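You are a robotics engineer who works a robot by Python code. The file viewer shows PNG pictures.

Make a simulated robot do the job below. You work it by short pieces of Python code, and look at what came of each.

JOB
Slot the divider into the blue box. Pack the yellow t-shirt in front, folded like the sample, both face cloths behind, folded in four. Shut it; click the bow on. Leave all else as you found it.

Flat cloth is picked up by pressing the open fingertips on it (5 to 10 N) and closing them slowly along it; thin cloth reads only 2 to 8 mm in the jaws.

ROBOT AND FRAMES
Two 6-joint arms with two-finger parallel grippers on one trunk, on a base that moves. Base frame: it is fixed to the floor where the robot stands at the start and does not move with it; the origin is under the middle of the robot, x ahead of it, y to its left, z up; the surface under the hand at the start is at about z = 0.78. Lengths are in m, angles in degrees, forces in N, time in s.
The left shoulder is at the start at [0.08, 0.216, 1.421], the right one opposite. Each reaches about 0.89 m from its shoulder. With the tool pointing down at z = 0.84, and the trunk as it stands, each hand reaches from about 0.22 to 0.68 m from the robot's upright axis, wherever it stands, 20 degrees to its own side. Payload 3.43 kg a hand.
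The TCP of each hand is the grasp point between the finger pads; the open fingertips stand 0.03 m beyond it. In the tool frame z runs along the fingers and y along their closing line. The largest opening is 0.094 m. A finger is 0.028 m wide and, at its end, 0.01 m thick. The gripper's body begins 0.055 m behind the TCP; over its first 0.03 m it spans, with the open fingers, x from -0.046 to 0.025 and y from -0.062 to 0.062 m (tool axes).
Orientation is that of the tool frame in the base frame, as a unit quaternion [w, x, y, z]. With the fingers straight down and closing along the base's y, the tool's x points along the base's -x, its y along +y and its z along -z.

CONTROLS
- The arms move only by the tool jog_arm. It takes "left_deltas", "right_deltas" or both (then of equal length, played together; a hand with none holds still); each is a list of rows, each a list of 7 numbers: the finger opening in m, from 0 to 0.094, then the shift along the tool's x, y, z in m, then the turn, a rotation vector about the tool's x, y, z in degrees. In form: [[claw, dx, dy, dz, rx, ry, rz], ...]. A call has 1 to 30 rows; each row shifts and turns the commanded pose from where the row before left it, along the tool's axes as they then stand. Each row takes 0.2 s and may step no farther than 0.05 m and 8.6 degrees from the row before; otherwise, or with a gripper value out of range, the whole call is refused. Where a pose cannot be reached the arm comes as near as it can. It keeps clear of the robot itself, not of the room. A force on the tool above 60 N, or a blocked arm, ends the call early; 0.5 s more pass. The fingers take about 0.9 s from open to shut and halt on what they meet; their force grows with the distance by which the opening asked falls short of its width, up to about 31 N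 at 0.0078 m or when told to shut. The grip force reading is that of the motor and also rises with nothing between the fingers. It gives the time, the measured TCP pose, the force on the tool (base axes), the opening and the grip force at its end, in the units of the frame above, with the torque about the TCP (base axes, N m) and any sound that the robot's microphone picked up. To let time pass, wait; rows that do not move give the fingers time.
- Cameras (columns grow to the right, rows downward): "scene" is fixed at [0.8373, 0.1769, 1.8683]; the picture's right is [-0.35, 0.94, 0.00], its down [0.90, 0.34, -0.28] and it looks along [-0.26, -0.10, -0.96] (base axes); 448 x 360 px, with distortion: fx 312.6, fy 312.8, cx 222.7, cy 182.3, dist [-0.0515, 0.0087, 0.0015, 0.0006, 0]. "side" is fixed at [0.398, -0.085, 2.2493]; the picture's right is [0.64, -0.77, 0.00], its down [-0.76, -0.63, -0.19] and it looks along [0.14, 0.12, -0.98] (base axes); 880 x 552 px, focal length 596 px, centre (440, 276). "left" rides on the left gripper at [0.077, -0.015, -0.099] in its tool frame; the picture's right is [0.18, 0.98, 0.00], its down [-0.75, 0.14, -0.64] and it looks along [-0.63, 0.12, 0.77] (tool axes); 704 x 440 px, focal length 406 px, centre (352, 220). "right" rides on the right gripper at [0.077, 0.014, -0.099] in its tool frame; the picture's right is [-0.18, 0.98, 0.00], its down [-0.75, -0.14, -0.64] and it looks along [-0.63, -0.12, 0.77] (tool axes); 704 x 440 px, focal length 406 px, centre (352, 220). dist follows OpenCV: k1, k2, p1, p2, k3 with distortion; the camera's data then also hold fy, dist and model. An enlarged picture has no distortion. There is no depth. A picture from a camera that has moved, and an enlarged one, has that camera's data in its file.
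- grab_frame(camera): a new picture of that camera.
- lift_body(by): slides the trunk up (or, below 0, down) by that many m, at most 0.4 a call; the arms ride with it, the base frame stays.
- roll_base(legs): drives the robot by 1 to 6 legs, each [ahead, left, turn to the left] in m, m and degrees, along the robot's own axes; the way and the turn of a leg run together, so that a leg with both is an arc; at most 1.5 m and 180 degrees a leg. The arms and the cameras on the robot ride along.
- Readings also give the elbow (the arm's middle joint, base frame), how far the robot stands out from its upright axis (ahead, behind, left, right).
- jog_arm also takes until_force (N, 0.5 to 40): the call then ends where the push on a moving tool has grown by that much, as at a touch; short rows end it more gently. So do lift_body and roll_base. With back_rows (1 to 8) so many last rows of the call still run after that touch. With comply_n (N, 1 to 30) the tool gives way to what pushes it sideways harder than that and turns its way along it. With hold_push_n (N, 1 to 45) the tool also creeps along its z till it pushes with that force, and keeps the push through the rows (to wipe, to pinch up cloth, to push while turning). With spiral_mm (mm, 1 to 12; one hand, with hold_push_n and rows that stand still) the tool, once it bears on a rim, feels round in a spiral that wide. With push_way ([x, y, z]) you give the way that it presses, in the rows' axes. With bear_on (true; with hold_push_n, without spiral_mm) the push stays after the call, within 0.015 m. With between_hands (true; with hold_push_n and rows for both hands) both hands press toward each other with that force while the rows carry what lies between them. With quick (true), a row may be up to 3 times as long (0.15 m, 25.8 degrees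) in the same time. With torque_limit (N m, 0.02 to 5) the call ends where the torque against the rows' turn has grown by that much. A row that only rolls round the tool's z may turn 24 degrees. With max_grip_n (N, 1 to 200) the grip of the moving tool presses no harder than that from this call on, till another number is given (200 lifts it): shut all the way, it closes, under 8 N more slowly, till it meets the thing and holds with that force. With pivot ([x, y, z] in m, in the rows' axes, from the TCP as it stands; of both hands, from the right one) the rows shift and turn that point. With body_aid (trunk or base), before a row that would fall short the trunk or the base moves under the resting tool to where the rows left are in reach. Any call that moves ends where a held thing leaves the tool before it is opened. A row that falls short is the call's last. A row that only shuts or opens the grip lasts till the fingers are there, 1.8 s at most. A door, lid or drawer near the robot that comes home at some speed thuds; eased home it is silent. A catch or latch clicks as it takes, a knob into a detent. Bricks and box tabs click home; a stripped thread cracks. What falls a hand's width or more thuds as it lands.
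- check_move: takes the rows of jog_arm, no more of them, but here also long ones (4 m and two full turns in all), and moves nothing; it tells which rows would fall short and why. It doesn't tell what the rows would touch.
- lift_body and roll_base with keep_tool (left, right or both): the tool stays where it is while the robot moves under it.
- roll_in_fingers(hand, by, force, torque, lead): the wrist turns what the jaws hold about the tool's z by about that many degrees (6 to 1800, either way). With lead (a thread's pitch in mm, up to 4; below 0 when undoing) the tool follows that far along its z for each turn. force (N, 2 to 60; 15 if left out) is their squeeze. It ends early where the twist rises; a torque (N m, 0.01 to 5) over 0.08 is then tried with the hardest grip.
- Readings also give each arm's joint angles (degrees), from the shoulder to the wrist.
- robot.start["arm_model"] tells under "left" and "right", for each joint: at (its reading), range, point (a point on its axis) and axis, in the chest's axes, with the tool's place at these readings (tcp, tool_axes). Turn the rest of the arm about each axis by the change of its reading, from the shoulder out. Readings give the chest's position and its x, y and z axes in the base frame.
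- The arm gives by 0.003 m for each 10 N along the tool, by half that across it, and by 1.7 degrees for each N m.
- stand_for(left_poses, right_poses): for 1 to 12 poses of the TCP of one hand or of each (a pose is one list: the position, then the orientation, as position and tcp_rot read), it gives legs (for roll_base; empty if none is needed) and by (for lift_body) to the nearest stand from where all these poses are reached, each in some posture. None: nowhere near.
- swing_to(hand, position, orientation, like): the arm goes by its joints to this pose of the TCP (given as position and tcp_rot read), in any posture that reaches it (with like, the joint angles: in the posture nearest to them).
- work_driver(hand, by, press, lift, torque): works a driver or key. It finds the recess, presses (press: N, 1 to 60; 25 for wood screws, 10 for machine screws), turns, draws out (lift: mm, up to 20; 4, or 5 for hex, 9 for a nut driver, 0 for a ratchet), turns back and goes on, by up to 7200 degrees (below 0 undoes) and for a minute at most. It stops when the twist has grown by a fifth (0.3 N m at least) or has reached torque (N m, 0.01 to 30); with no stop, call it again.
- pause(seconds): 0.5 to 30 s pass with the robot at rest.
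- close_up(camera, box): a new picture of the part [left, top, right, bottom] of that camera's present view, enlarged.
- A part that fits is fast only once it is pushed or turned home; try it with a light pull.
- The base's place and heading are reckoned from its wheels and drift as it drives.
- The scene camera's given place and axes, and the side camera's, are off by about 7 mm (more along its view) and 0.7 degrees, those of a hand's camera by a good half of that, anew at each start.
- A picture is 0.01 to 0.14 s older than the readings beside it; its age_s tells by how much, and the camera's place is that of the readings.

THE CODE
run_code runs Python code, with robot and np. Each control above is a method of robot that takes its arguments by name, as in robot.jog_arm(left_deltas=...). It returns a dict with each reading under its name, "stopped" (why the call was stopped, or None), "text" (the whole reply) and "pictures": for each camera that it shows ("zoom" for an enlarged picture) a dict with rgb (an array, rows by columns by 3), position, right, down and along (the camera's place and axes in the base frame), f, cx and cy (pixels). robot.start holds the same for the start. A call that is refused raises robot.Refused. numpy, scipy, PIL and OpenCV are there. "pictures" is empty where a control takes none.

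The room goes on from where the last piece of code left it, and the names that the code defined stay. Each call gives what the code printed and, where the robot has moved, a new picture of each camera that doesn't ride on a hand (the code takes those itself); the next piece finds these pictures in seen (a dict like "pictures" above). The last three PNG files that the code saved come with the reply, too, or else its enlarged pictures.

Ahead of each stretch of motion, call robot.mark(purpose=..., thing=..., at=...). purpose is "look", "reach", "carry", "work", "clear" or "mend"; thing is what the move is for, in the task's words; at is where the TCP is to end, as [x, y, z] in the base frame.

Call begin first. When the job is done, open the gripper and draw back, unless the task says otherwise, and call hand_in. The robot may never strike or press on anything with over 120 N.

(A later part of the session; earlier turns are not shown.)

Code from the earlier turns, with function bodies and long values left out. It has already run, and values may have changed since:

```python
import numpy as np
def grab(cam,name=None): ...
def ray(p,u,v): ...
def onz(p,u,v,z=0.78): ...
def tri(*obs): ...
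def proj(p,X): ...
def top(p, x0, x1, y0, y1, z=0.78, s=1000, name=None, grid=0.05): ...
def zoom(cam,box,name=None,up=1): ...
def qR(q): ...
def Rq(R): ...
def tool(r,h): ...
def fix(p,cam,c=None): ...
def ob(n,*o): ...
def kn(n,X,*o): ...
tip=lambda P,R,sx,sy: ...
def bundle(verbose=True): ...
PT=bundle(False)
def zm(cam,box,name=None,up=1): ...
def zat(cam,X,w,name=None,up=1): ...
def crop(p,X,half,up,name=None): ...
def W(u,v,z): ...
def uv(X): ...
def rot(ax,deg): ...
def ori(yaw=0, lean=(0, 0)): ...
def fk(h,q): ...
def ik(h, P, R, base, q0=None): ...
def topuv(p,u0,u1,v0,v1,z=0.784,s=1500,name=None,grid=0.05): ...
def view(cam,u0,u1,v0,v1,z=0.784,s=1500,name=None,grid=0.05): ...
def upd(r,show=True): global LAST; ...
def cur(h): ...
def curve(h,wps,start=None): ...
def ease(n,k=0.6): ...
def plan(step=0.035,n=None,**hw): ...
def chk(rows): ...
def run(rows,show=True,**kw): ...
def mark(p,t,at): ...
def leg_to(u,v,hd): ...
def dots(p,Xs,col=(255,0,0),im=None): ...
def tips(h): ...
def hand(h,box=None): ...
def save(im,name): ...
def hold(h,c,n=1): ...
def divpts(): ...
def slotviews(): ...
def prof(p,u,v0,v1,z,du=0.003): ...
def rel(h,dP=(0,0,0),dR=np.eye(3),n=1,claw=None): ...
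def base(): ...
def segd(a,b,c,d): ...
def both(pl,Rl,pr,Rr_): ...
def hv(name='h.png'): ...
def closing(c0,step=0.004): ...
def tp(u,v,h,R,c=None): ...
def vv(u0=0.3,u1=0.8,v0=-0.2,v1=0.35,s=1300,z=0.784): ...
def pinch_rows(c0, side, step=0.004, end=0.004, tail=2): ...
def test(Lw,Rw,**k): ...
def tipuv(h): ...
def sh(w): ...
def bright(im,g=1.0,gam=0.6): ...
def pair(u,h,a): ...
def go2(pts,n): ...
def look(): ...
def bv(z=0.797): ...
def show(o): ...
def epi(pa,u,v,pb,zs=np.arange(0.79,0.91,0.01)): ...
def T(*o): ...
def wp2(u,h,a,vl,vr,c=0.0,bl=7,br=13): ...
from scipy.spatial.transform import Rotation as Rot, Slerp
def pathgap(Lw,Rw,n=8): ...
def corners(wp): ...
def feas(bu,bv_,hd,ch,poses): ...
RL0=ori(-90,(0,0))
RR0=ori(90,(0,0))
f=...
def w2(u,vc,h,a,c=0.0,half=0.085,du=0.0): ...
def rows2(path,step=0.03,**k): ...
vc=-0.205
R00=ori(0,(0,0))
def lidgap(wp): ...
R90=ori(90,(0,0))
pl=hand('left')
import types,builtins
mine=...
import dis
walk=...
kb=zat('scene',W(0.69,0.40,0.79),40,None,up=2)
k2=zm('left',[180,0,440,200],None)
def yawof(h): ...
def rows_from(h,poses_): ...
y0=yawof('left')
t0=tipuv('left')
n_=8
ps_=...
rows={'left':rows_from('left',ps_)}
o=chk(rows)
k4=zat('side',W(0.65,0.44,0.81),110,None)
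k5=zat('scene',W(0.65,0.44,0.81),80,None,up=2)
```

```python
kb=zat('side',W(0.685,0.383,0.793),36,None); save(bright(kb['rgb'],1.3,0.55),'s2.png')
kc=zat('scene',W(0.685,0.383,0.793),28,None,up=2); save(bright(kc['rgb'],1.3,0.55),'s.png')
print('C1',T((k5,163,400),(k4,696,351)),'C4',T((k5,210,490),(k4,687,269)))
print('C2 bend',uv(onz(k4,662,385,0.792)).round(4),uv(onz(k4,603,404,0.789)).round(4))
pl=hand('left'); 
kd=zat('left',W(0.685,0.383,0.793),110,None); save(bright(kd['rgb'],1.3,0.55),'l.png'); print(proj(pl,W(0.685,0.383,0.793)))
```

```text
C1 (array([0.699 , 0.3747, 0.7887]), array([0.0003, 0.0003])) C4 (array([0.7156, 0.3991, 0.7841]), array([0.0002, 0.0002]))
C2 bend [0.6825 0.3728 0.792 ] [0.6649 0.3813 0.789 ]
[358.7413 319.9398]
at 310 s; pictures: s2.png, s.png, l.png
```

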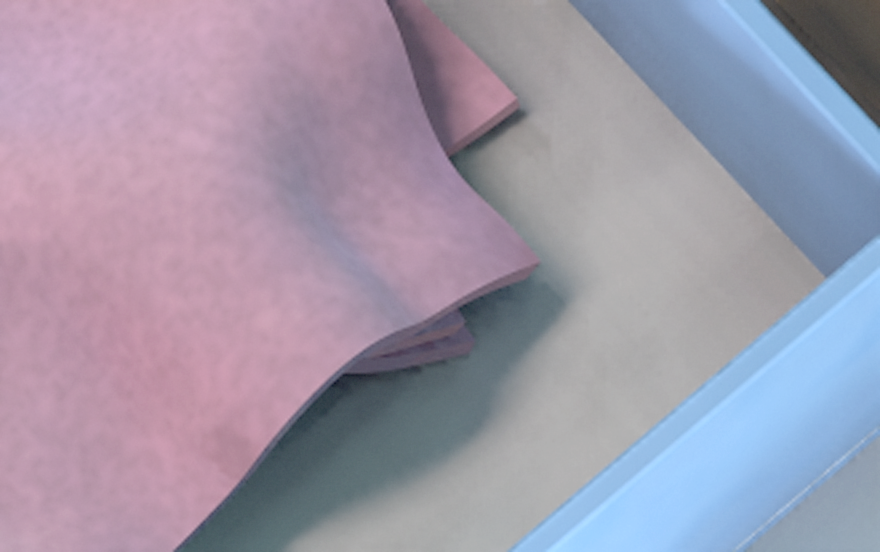

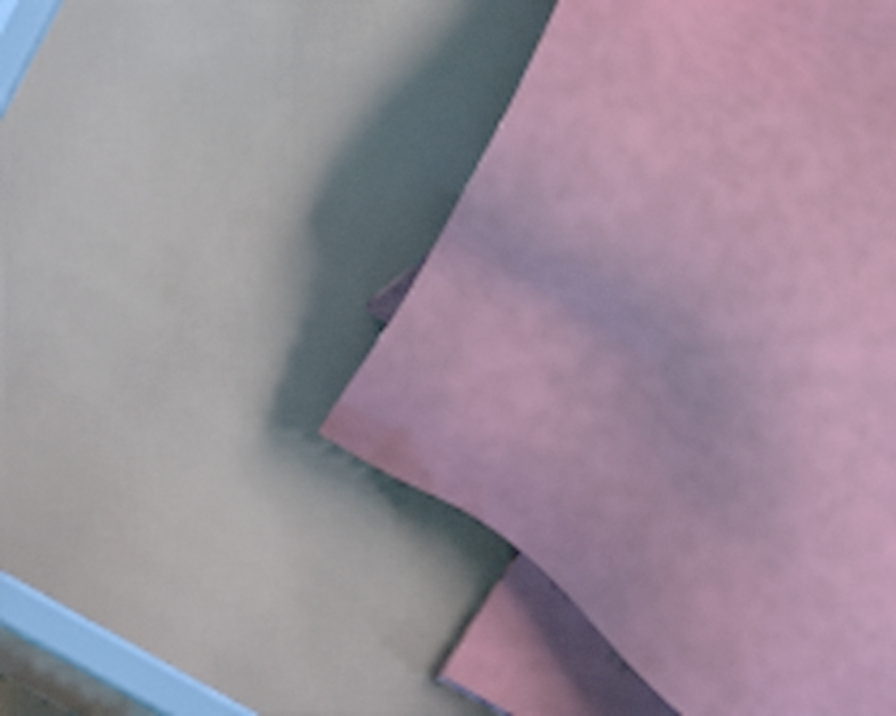

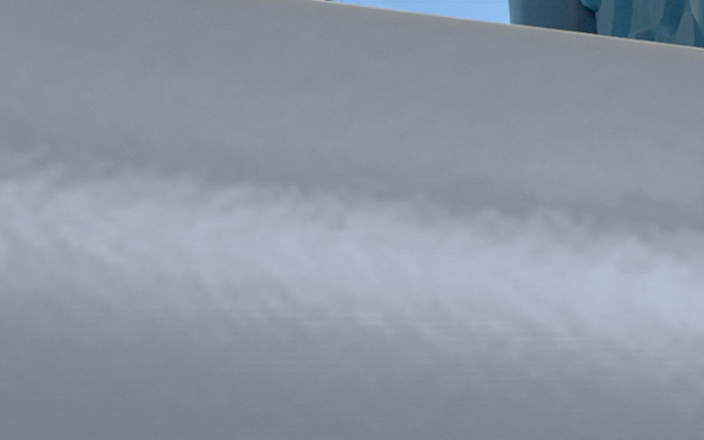

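```python
y0=yawof('left'); t0=tipuv('left'); tR=tipuv('right')
n_=11
S_=np.arange(1,n_+1)/n_
pL=[tp(t0[0]+(0.759-t0[0])*s_**2,t0[1]+(-0.215-t0[1])*s_,0.11-0.046*s_**3,ori(y0+(-90-y0)*s_,(0,0)),0.034) for s_ in S_]
pR=[tp(tR[0]+(0.754-tR[0])*s_,tR[1]+(-0.385-tR[1])*s_,0.08-0.016*s_,ori(90,(6*(1-s_),0)),0.034) for s_ in S_]
rows={'left':rows_from('left',pL),'right':rows_from('right',pR)}
mark('reach','purple face cloth',W(0.756,-0.30,0.812))
o=chk(rows)
if 'every row' in o['text']:
    r=run(rows,quick=True)
    r=robot.lift_body(by=-0.045); upd(r)
print(tipuv('left'),tipuv('right'))
pl=hand('left'); pr=hand('right')
save(pl['rgb'],'l.png'); save(pr['rgb'],'r.png')
```

```text
every row is in reach
t 312.5 stopped None chest [0.1238, -0.1328, 1.3904]
  left [ 0.7605 -0.2153  0.8743] F [0.3, 0.1, 1.7] T [0.12, -0.04, -0.14] gap 0.0335 g 0.1 q [-19.7, 41.4, 0.0, 43.8, -0.1, -85.2, -59.1]
  right [ 0.7539 -0.3853  0.8747] F [0.1, -0.9, 0.0] T [0.13, 0.15, 0.09] gap 0.0335 g 0.1 q [-6.7, 40.2, 0.0, 46.0, 0.0, -86.2, -94.2]
t 313.6 stopped None chest [0.1238, -0.1327, 1.3454]
  left [ 0.7609 -0.2143  0.8299] F [0.3, 0.3, 3.4] T [0.15, 0.03, -0.02] gap 0.0335 g 0.1 q [-19.6, 41.3, 0.0, 44.1, -0.1, -85.4, -59.1]
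  right [ 0.7535 -0.3851  0.8298] F [0.9, -1.3, -0.3] T [0.17, 0.25, 0.1] gap 0.0335 g 0.0 q [-6.7, 40.1, 0.0, 46.3, 0.0, -86.3, -94.2]
[ 0.7609 -0.2142  0.7999] [ 0.7535 -0.3851  0.7998]
at 314 s; pictures: scene, side, l.png, r.png
```

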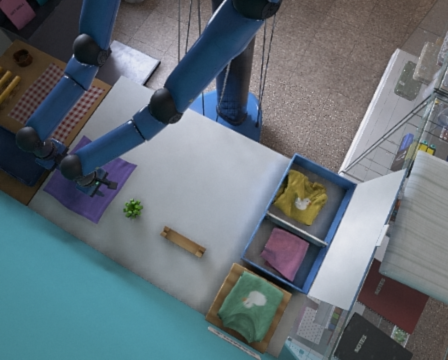

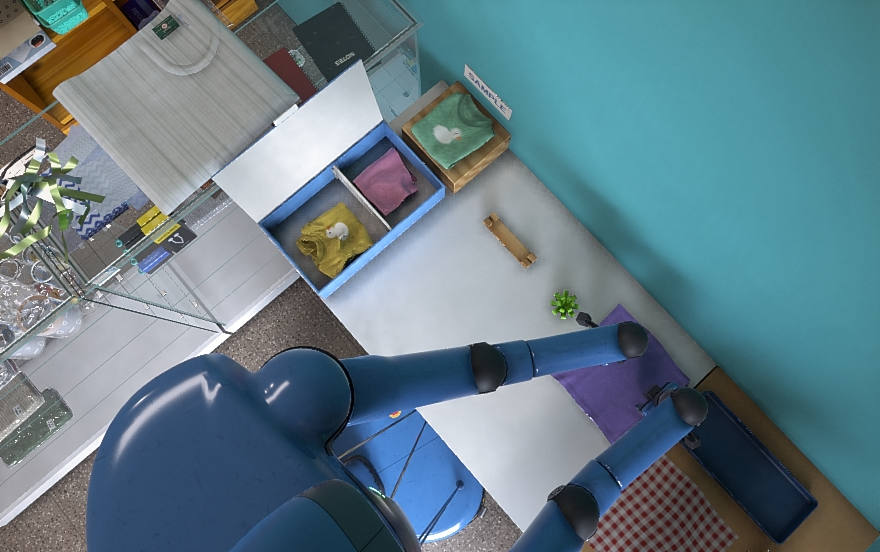

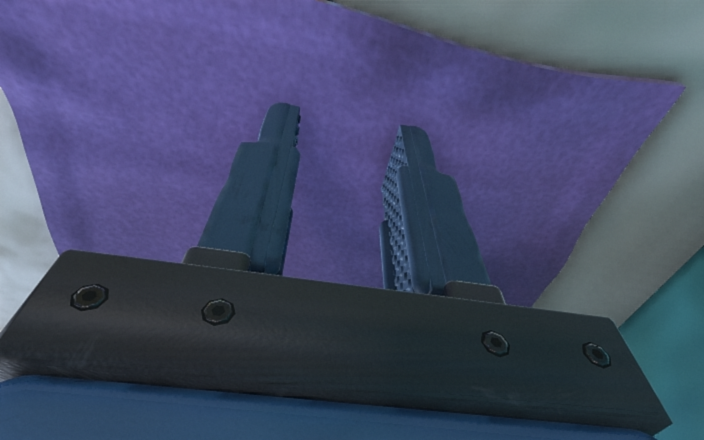

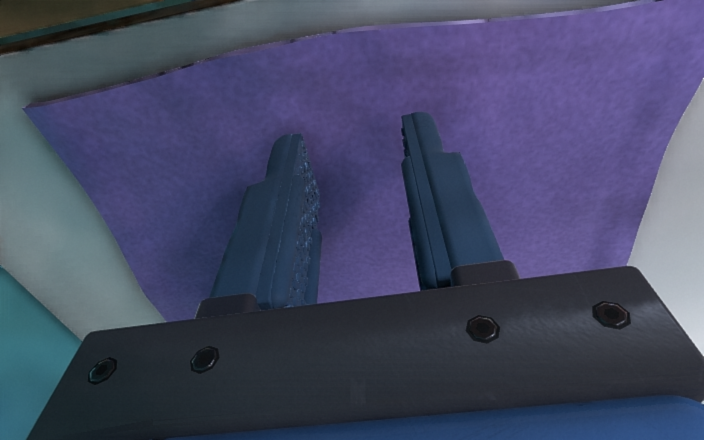

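```python
print(uv(onz(pl,685,87,0.784)).round(4),uv(PT['pur_fl']).round(4),uv(onz(pr,23,108,0.784)).round(4),uv(PT['pur_fr']).round(4))
rows=plan(left=[tp(0.759,-0.215,0.006,RL0,0.034)],right=[tp(0.754,-0.385,0.006,RR0,0.034)],n=2)
o=chk(rows)
if 'every row' in o['text']:
    r=run(rows,show=False)
    mark('work','purple face cloth',W(0.756,-0.30,0.812))
    rows={'left':[[0.034,0,0,0,0,0,0]]*4+f(pinch_rows(0.034,-0.5)),'right':[[0.034,0,0,0,0,0,0]]*4+f(pinch_rows(0.034,0.5))}
    r=run(rows,hold_push_n=8)
print(tipuv('left'),tipuv('right'))
pl=hand('left'); pr=hand('right')
save(pl['rgb'],'l.png'); save(pr['rgb'],'r.png')
```

```text
[ 0.8818 -0.1735  0.784 ] [ 0.8778 -0.1743  0.7842] [ 0.8755 -0.4217  0.784 ] [ 0.8722 -0.4236  0.7838]
Traceback (most recent call last):
  File "code162", line 3, in <module>
    rows=plan(left=[tp(0.759,-0.215,0.006,RL0,0.034)],right=[tp(0.754,-0.385,0.006,RR0,0.034)],n=2)
  File "code17", line 40, in plan
    rows={h:rows_from(*cur(h),[c[0](t) for t in ease(n)]) for h,c in cv.items()}
            ~~~~~~~~~^^^^^^^^^^^^^^^^^^^^^^^^^^^^^^^^^^^^
TypeError: rows_from() takes 2 positional arguments but 3 were given
at 314 s; pictures: none, as the robot has not moved
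```

```python
def rows_from(Pc,Rc_,poses_):
    out=[]
    for P_,R_,c_ in poses_:
        dp=Rc_.T@(P_-Pc); rv=np.degrees(Rot.from_matrix(Rc_.T@R_).as_rotvec())
        out.append([float(c_),*map(float,dp),*map(float,rv)]); Pc,Rc_=P_,R_
    return out
for name,fn in list(globals().items()):
    if isinstance(fn,types.FunctionType) and fn.__code__.co_filename.startswith('code') and int(fn.__code__.co_filename[4:])<88:
        gl=set()
        def walk(co):
            for ins in dis.get_instructions(co):
                if ins.opname=='LOAD_GLOBAL': gl.add(ins.argval)
            for cc in co.co_consts:
                if isinstance(cc,types.CodeType): walk(cc)
        walk(fn.__code__)
        for g_ in gl:
            v_=globals().get(g_)
            if isinstance(v_,types.FunctionType) and v_.__code__.co_filename.startswith('code') and int(v_.__code__.co_filename[4:])>=88: print(name,'uses',g_,v_.__code__.co_filename)
rows=plan(left=[tp(0.759,-0.215,0.006,RL0,0.034)],right=[tp(0.754,-0.385,0.006,RR0,0.034)],n=2)
print(np.round(rows['left'],4),np.round(rows['right'],4))
rows_t=plan(left=[tp(0.70,-0.215,0.08,ori(-70,(10,0)),0.0),tp(0.60,-0.15,0.12,ori(-90,(0,0)),0.02)],step=0.04)
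Pc,Rc_=cur('left')
for x in rows_t['left']:
    Pc=Pc+Rc_@np.array(x[1:4]); Rc_=Rc_@Rot.from_rotvec(np.radians(x[4:7])).as_matrix()
print(np.round(rows_t['left'],3)); print(uv(Pc),np.abs(Rc_-ori(-90,(0,0))).max())
```

```text
plan uses rows_from code163
rel uses rows_from code163
[[ 0.034  -0.0004 -0.001   0.0069 -0.006  -0.0808  0.0874]
 [ 0.034  -0.0004 -0.001   0.0069 -0.006  -0.0808  0.0874]] [[ 0.034  -0.0001 -0.0003  0.0069 -0.0808  0.006  -0.1551]
 [ 0.034  -0.0001 -0.0003  0.0069 -0.0808  0.006  -0.1551]]
[[ 0.028 -0.    -0.011 -0.013 -1.8   -0.35  -3.605]
 [ 0.018  0.001 -0.018 -0.02  -2.909 -0.566 -5.828]
 [ 0.005  0.004 -0.024 -0.023 -3.677 -0.715 -7.365]
 [ 0.005  0.012 -0.025 -0.023  0.75   0.106  1.532]
 [ 0.011  0.027 -0.023 -0.019  3.356  0.592  6.764]
 [ 0.017  0.027 -0.022 -0.012  2.655  0.468  5.352]
 [ 0.02   0.017 -0.016 -0.006  1.643  0.29   3.311]]
[ 0.6  -0.15  0.93] 5.551115123125783e-16
at 314 s; pictures: none, as the robot has not moved
```

```python
rows=plan(left=[tp(0.760,-0.215,0.006,RL0,0.034)],right=[tp(0.755,-0.385,0.006,RR0,0.034)],n=2)
o=chk(rows)
if 'every row' in o['text']:
    r=run(rows,show=False)
    mark('work','purple face cloth',W(0.752,-0.30,0.812))
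    rows={'left':[[0.034,0,0,0,0,0,0]]*4+f(pinch_rows(0.034,-0.5)),'right':[[0.034,0,0,0,0,0,0]]*4+f(pinch_rows(0.034,0.5))}
    r=run(rows,hold_push_n=8)
print(tipuv('left'),tipuv('right'))
pl=hand('left'); pr=hand('right')
save(pl['rgb'],'l.png'); save(pr['rgb'],'r.png')
```

```text
every row is in reach
t 317.3 stopped None chest [0.1229, -0.1319, 1.3454]
  left [ 0.7531 -0.2154  0.8143] F [3.2, -1.0, 7.5] T [0.25, 0.06, -0.02] gap 0.0054 g 22.8 q [-20.1, 40.5, 0.0, 42.6, 0.0, -82.8, -58.6]
  right [ 0.7492 -0.3847  0.8132] F [2.5, 0.0, 7.9] T [0.08, 0.16, 0.05] gap 0.0068 g 17.4 q [-6.6, 40.0, 0.0, 43.2, 0.2, -83.2, -94.8]
[ 0.7533 -0.2156  0.7843] [ 0.7493 -0.3846  0.7832]
at 317 s; pictures: scene, side, l.png, r.png
```

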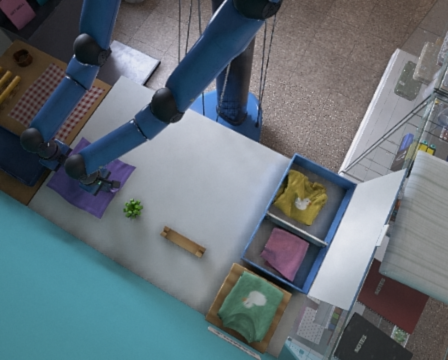

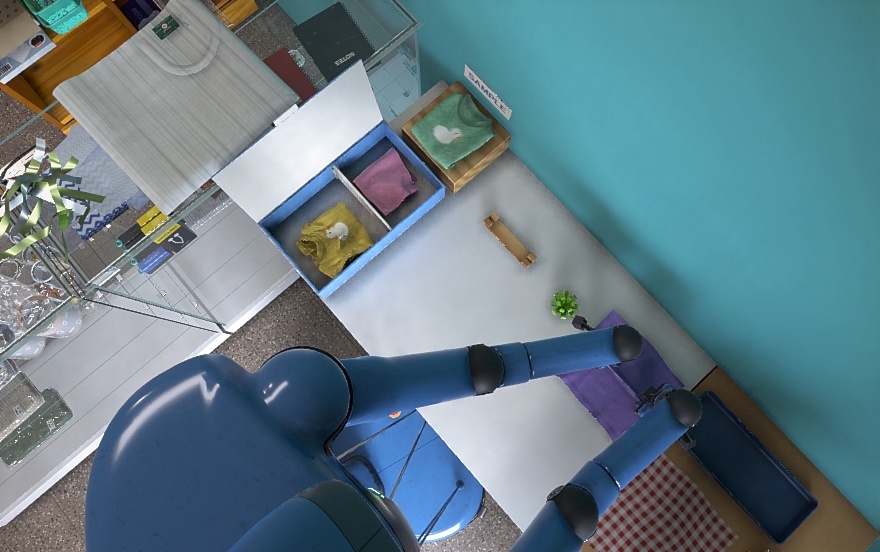

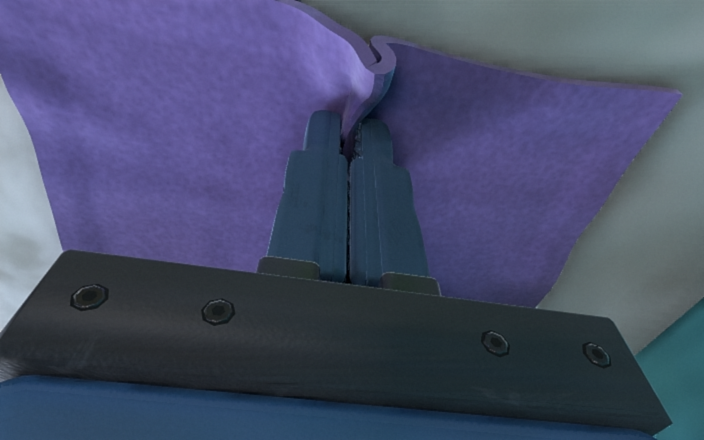

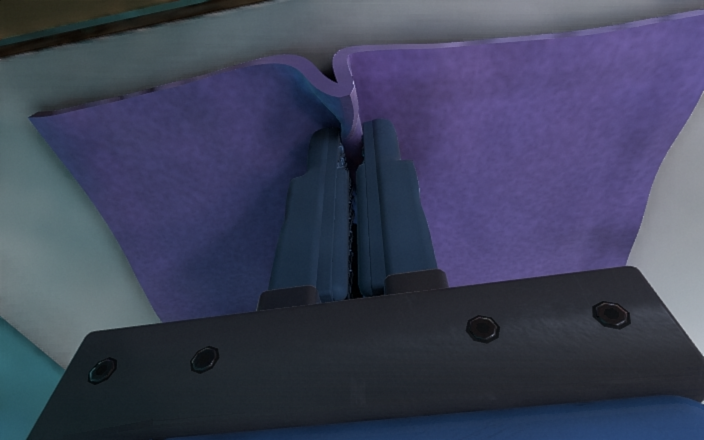

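```python
mark('work','purple face cloth',W(0.442,vc,0.828))
r=robot.lift_body(by=0.045); upd(r,show=False)
path1=[(0.749,-0.30,0.11,3),(0.725,-0.295,0.136,7),(0.66,-0.27,0.138,11),(0.605,-0.212,0.134,14)]
path=[(0.578,vc,0.122,16),(0.550,vc,0.111,19),(0.522,vc,0.098,22),(0.492,vc,0.075,25),(0.472,vc,0.05,28),(0.457,vc,0.022,30)]
rows=rows2(path1,step=0.032)
o=chk(rows)
if 'every row' in o['text']:
    r=run(rows,show=False)
    pr0=hand('right'); save(bright(pr0['rgb'],1.1,0.7),'r0.png')
    rows=rows2(path,step=0.03)
    o=chk(rows)
    if 'every row' in o['text']: r=run(rows)
pl=hand('left'); save(bright(pl['rgb'],1.1,0.7),'l.png')
k5=zat('scene',W(0.51,vc,0.80),100,'s.png',up=2)
```

```text
every row is in reach
every row is in reach
t 323.1 stopped None chest [0.1238, -0.1326, 1.3901]
  left [ 0.4424 -0.1207  0.8274] F [2.5, -1.5, 1.2] T [0.2, 0.46, 0.25] gap 0.005 g 20.9 q [-57.8, -21.9, 0.0, 112.3, -28.2, -79.7, -18.6]
  right [ 0.4422 -0.2908  0.827 ] F [0.8, 0.6, 1.0] T [0.13, 0.21, 0.09] gap 0.0068 g 17.4 q [-28.0, -29.7, 0.0, 116.9, -9.4, -58.3, -70.2]
at 323 s; pictures: scene, side, r0.png, l.png, s.png
```

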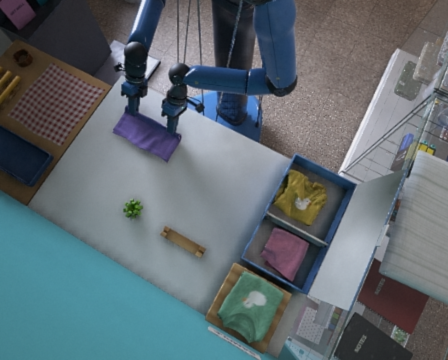

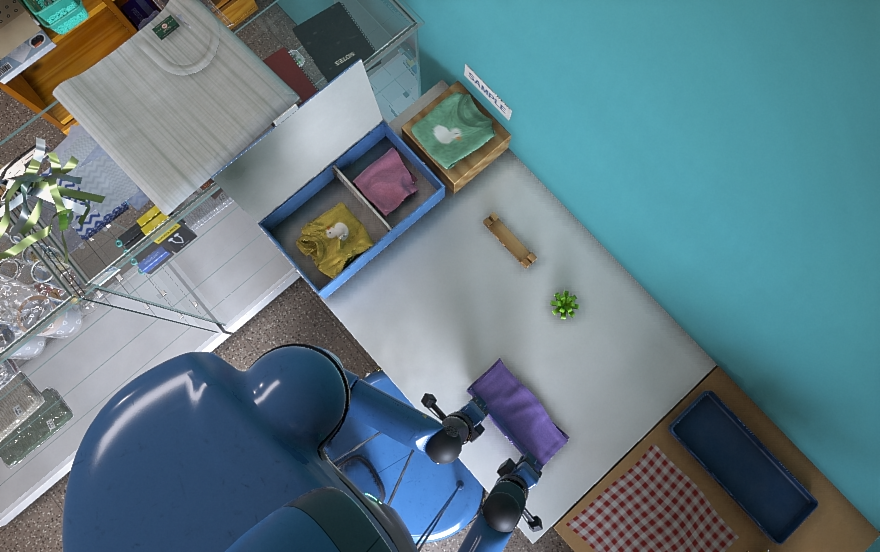

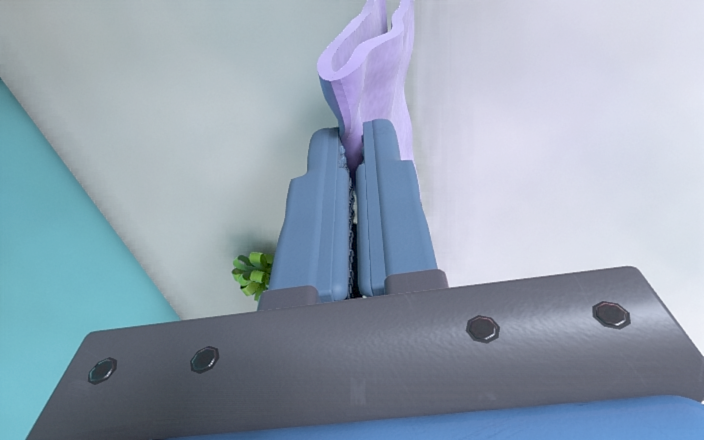

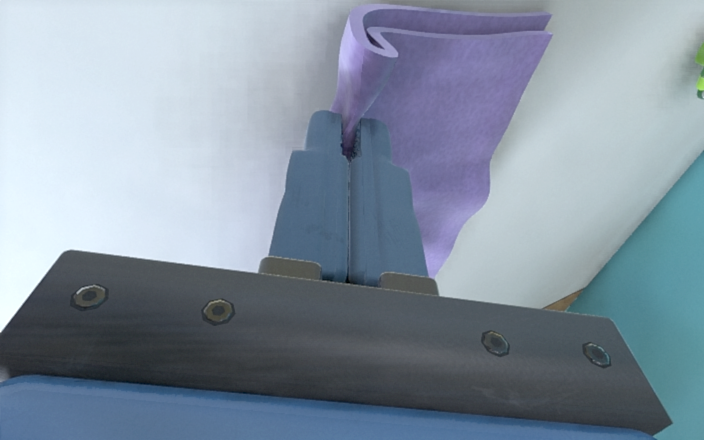

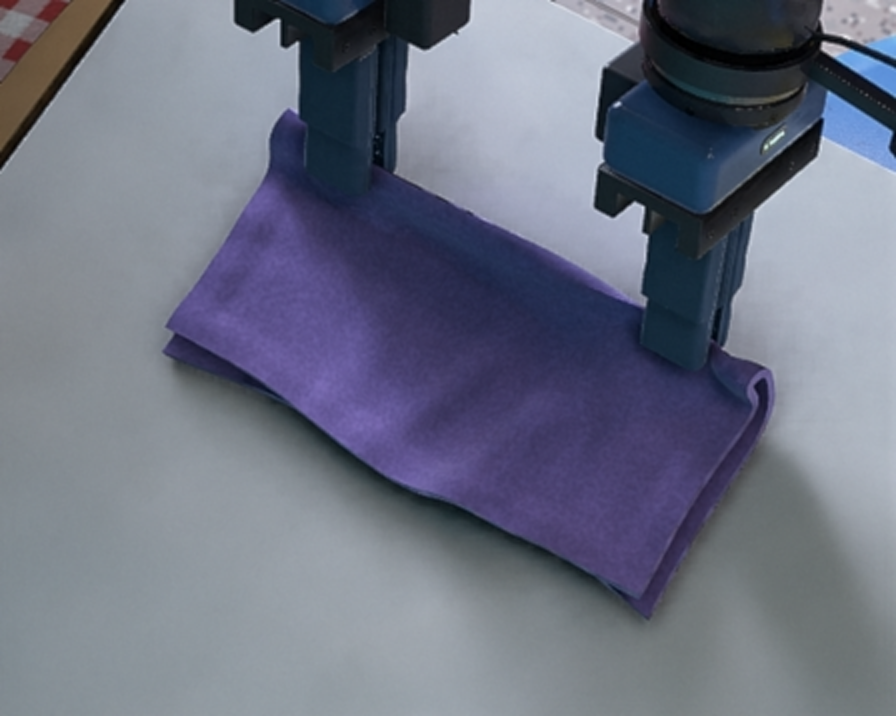

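```python
mark('clear','purple face cloth',W(0.47,-0.19,0.88))
rows=rows2([(0.447,vc,0.029,28,0.026),(0.443,vc,0.05,22,0.03)],step=0.012)
for h in rows:
    for x in rows[h]: x[0]=0.028
    rows[h]=[[0.028,0,0,0,0,0,0]]+rows[h]
o=chk(rows)
if 'every row' in o['text']: 
    r=run(rows,show=False)
    rows=plan(left=[tp(0.478,-0.18,0.075,ori(-45,(7,0)),0.045)],right=[tp(0.50,-0.40,0.085,ori(90,(6,0)),0.034)],step=0.03)
    o=chk(rows)
    if 'every row' in o['text']: r=run(rows)
pl=hand('left'); pr=hand('right')
save(bright(pr['rgb'],1.1,0.7),'r.png')
k5=zat('scene',W(0.51,vc,0.80),100,'s.png',up=2)
topuv(k5,0.40,0.62,-0.36,-0.05,z=0.789,s=2400,name='t1.png',grid=0.025)
```

```text
every row is in reach
every row is in reach
t 327.1 stopped None chest [0.1237, -0.1325, 1.3901]
  left [ 0.4746 -0.1799  0.884 ] F [1.6, 0.3, 1.4] T [-0.05, 0.25, -0.14] gap 0.045 g 0.1 q [-43.3, -4.3, 0.0, 112.0, -5.9, -103.9, 7.7]
  right [ 0.4965 -0.4009  0.8957] F [-1.1, -0.3, -0.8] T [0.0, 0.04, 0.11] gap 0.0338 g 0.1 q [0.4, -7.3, 0.0, 117.3, 1.3, -103.8, -100.8]
at 327 s; pictures: scene, side, r.png, s.png, t1.png
```

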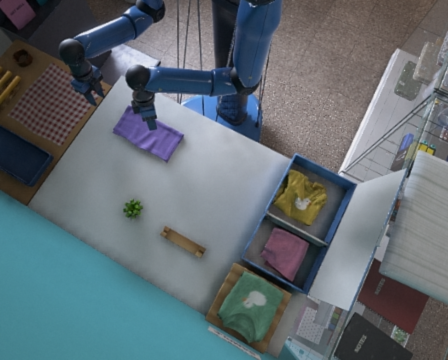

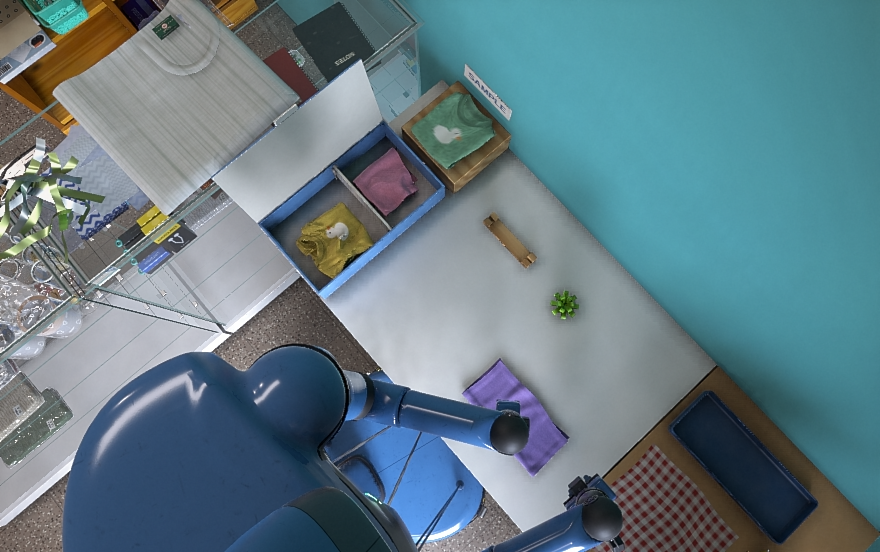

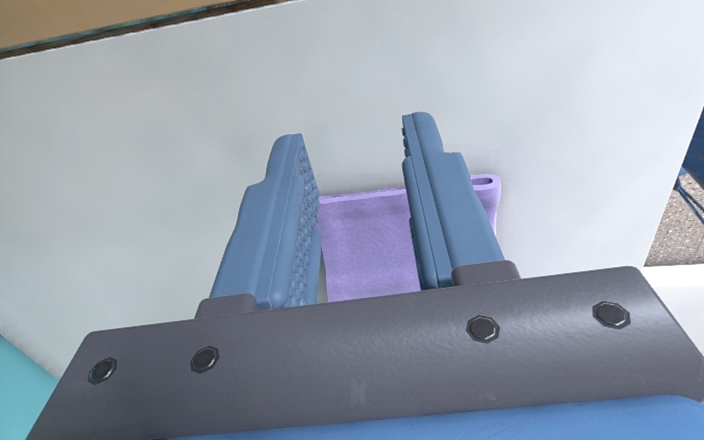

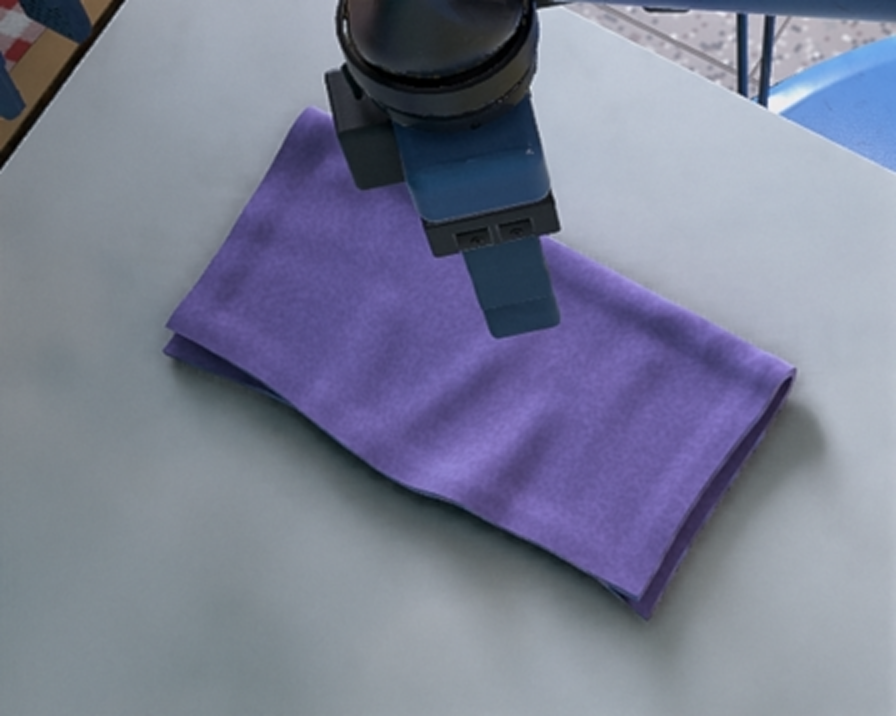

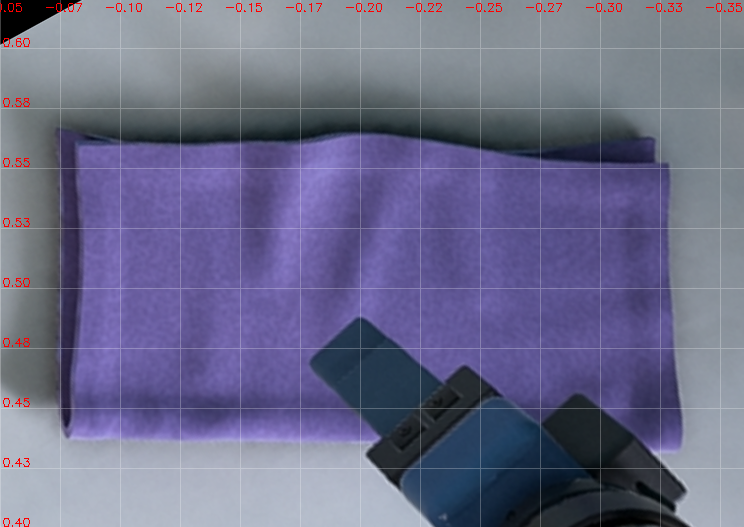

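```python
mark('reach','purple face cloth',W(0.505,-0.215,0.816))
rows=plan(left=[tp(0.503,-0.212,0.032,ori(-5,(1,0)),0.048),tp(0.505,-0.215,0.011,R00,0.048)],step=0.025)
o=chk(rows)
if 'every row' in o['text']:
    r=run(rows,show=False)
    mark('work','purple face cloth',W(0.505,-0.206,0.816))
    rows={'left':[[0.048,0,0,0,0,0,0]]*4+f(pinch_rows(0.048,0.5))}
    r=run(rows,hold_push_n=9)
print(tipuv('left'))
pl=hand('left'); save(bright(pl['rgb'],1.1,0.7),'l.png')
k5=zat('scene',W(0.51,vc,0.80),100,'s.png',up=2)
```

```text
every row is in reach
t 335.3 stopped None chest [0.1235, -0.1329, 1.3901]
  left [ 0.5055 -0.2055  0.8176] F [3.5, -3.8, 9.2] T [0.16, 0.3, 0.04] gap 0.009 g 30.9 q [-38.6, 2.9, 0.0, 92.3, 0.0, -94.8, 49.9]
  right [ 0.4962 -0.4009  0.8955] F [-1.1, -0.2, -0.9] T [-0.01, 0.03, 0.12] gap 0.0338 g 0.1 q [0.4, -7.4, 0.0, 117.3, 1.3, -103.8, -100.8]
[ 0.5056 -0.2058  0.7876]
at 335 s; pictures: scene, side, l.png, s.png
```

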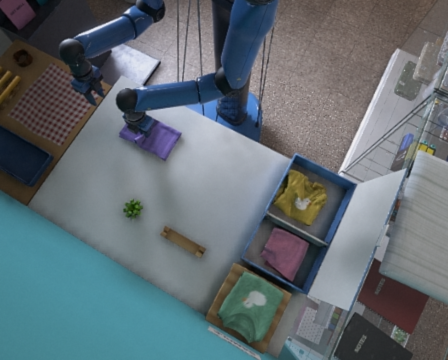

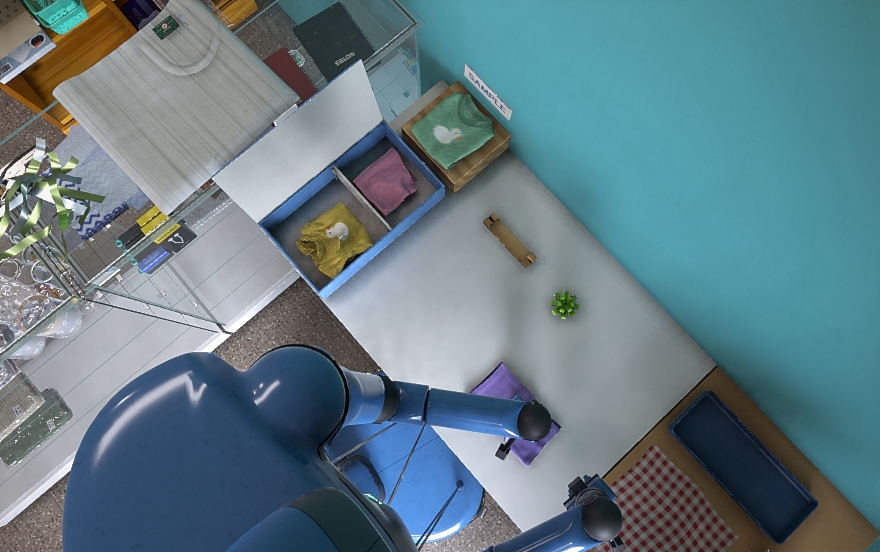

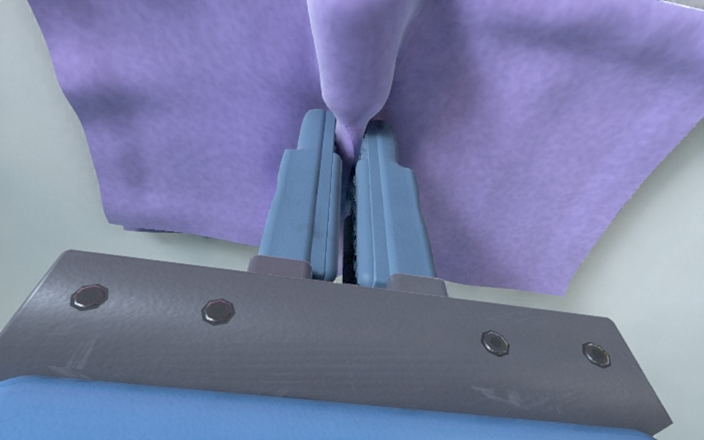

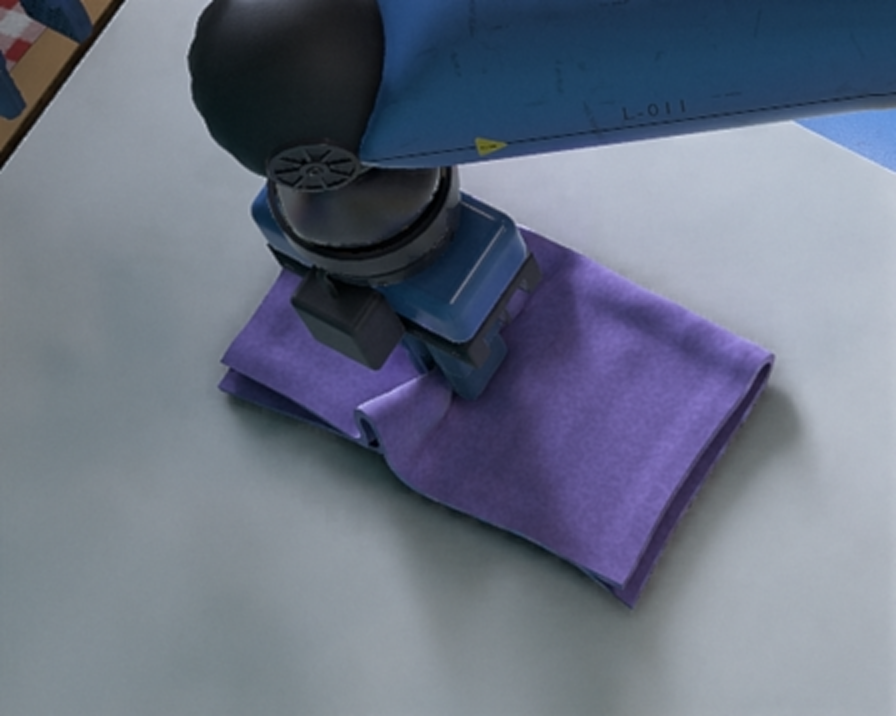

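```python
mark('carry','purple face cloth',W(0.658,0.436,0.865))
Lw=[tp(0.507,-0.205,0.05,ori(0,(0,-2)),0.0),tp(0.52,-0.193,0.12,ori(0,(0,-7)),0.0),tp(0.565,-0.10,0.137,ori(0,(5,-5)),0.0),tp(0.625,0.06,0.137,ori(0,(8,0)),0.0),tp(0.655,0.22,0.134,ori(0,(7,2)),0.0),tp(0.657,0.31,0.128,ori(0,(5,3)),0.0)]
L2=[tp(0.658,0.365,0.108,ori(0,(3,-3)),0.0),tp(0.658,0.402,0.076,ori(0,(0,-12)),0.0),tp(0.658,0.432,0.058,ori(0,(0,-18)),0.0)]
print([round(lidgap(w),4) for w in L2])
rows=plan(left=Lw,step=0.036)
o=chk(plan(left=Lw+L2,step=0.048))
if 'every row' in o['text']:
    r=run(rows,show=False)
    r=run(plan(left=L2,step=0.02))
pl=hand('left'); save(bright(pl['rgb'],1.2,0.6),'l.png')
k4=zat('side',W(0.65,0.42,0.81),110,None); save(bright(k4['rgb'],1.1,0.65),'s2.png')
k5=zat('scene',W(0.65,0.42,0.81),80,None,up=2); save(bright(k5['rgb'],1.1,0.65),'s.png')
```

```text
[np.float64(0.1384), np.float64(0.0796), np.float64(0.0312)]
every row is in reach
t 341.8 stopped None chest [0.1239, -0.1331, 1.3901]
  left [0.6575 0.4415 0.8678] F [2.4, -0.7, 1.0] T [0.37, 0.19, -0.17] gap 0.0083 g 30.4 q [58.0, 41.2, 0.0, 41.2, 12.0, -95.0, -47.0]
  right [ 0.4962 -0.4004  0.8951] F [-0.8, -0.8, -0.6] T [0.06, 0.05, 0.09] gap 0.0338 g 0.0 q [0.3, -7.5, 0.0, 117.3, 1.3, -103.7, -100.7]
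at 342 s; pictures: scene, side, l.png, s2.png, s.png
```

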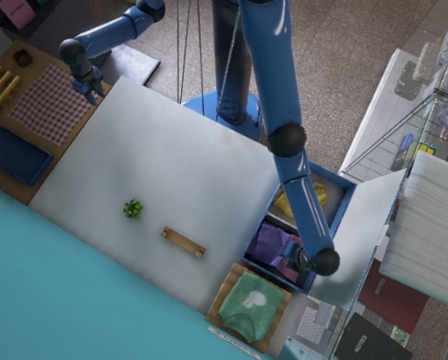

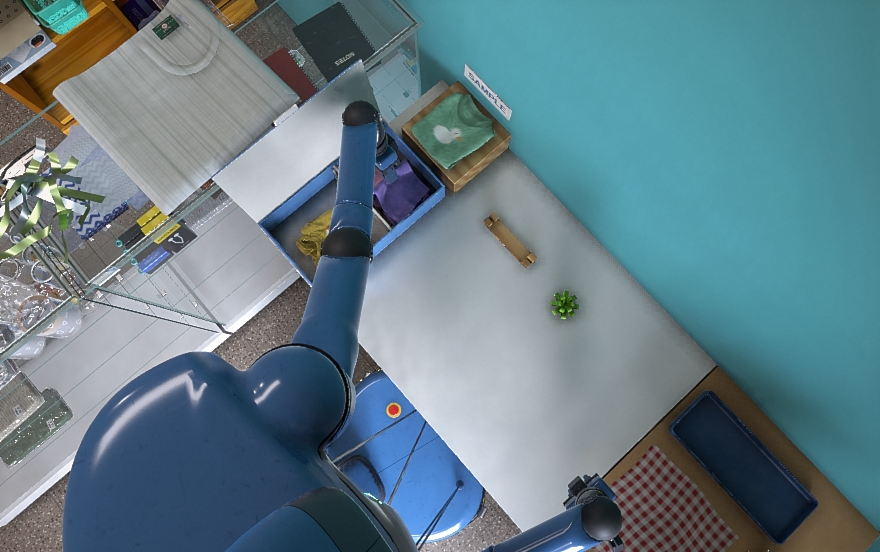

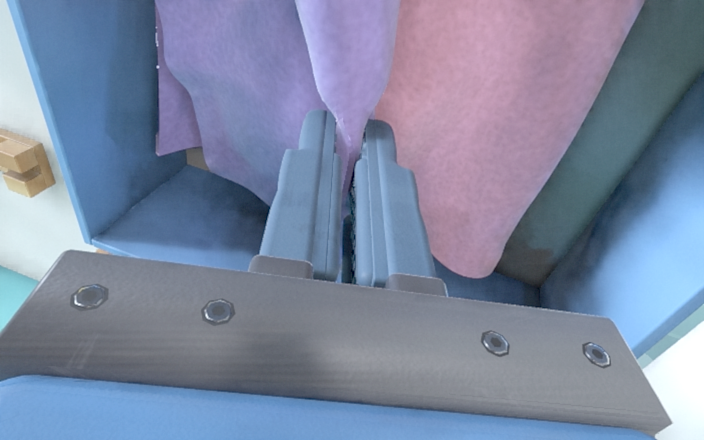

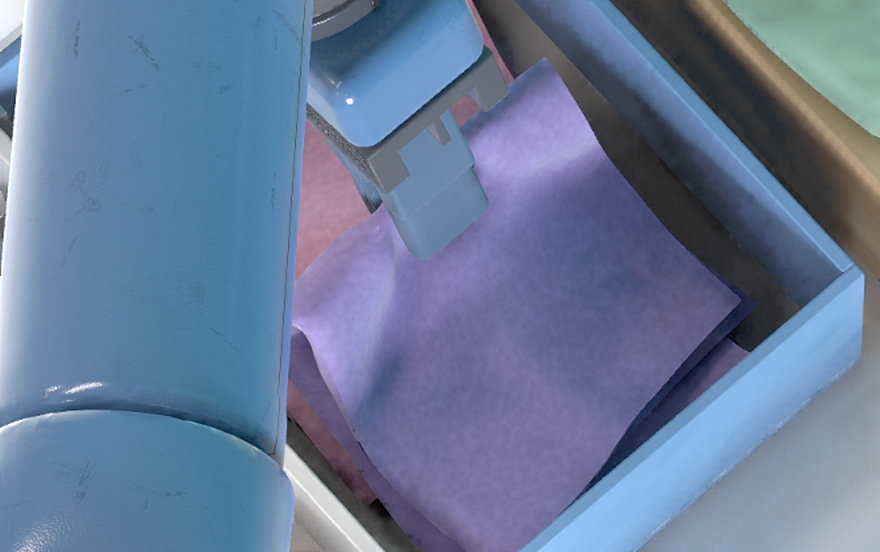

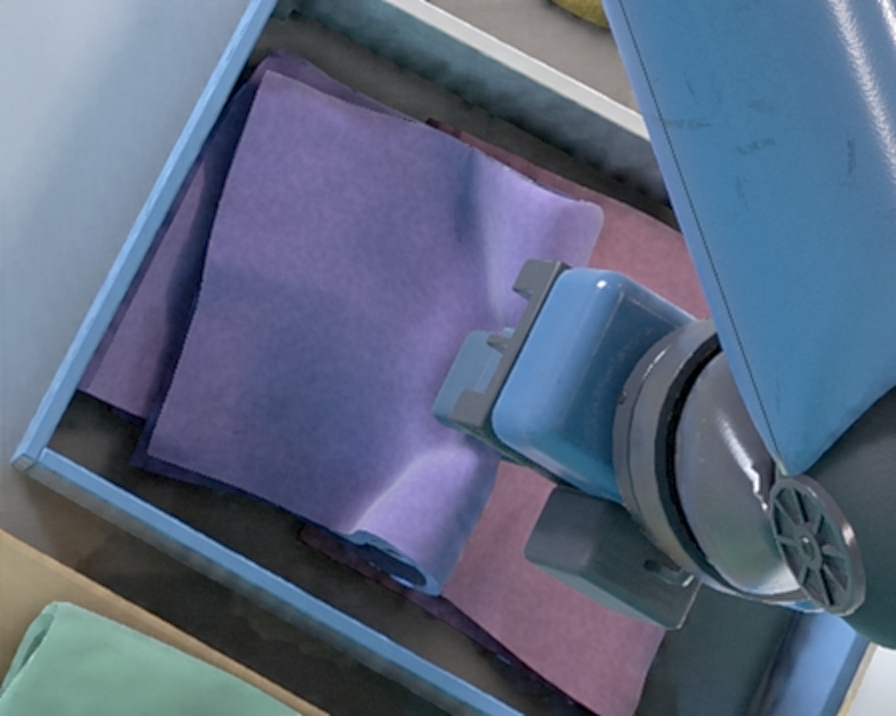

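```python
L2=[tp(0.658,0.450,0.054,ori(0,(0,-16)),0.0)]
L3=[tp(0.658,0.461,0.060,ori(0,(0,-12)),0.03),tp(0.658,0.464,0.085,ori(0,(0,-6)),0.03),tp(0.63,0.44,0.135,ori(0,(8,6)),0.03)]
print([round(lidgap(w),4) for w in L2+L3])
mark('carry','purple face cloth',W(0.658,0.458,0.863))
r=run(plan(left=L2,n=2),show=False)
mark('clear','purple face cloth',W(0.63,0.44,0.945))
rows=plan(left=L3,step=0.02)
for x in rows['left']: x[0]=0.03
rows['left']=[[0.03,0,0,0,0,0,0]]+rows['left']
o=chk(rows)
if 'every row' in o['text']: r=run(rows)
pl=hand('left'); save(bright(pl['rgb'],1.2,0.6),'l.png')
k4=zat('side',W(0.65,0.42,0.81),110,None); save(bright(k4['rgb'],1.1,0.65),'s2.png')
k5=zat('scene',W(0.65,0.42,0.81),80,None,up=2); save(bright(k5['rgb'],1.1,0.65),'s.png')
```

```text
[np.float64(0.0175), np.float64(0.0178), np.float64(0.0308), np.float64(0.0825)]
every row is in reach
t 349.8 stopped None chest [0.1239, -0.1327, 1.3901]
  left [0.6252 0.4362 0.945 ] F [3.2, 0.2, 0.8] T [0.02, 0.39, 0.13] gap 0.0302 g 0.1 q [55.9, 20.7, 0.0, 91.0, 1.3, -101.7, -44.5]
  right [ 0.4963 -0.4002  0.8952] F [-0.9, -0.8, -0.7] T [0.07, 0.03, 0.09] gap 0.0338 g 0.0 q [0.3, -7.5, 0.0, 117.3, 1.3, -103.7, -100.7]
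at 350 s; pictures: scene, side, l.png, s2.png, s.png
```

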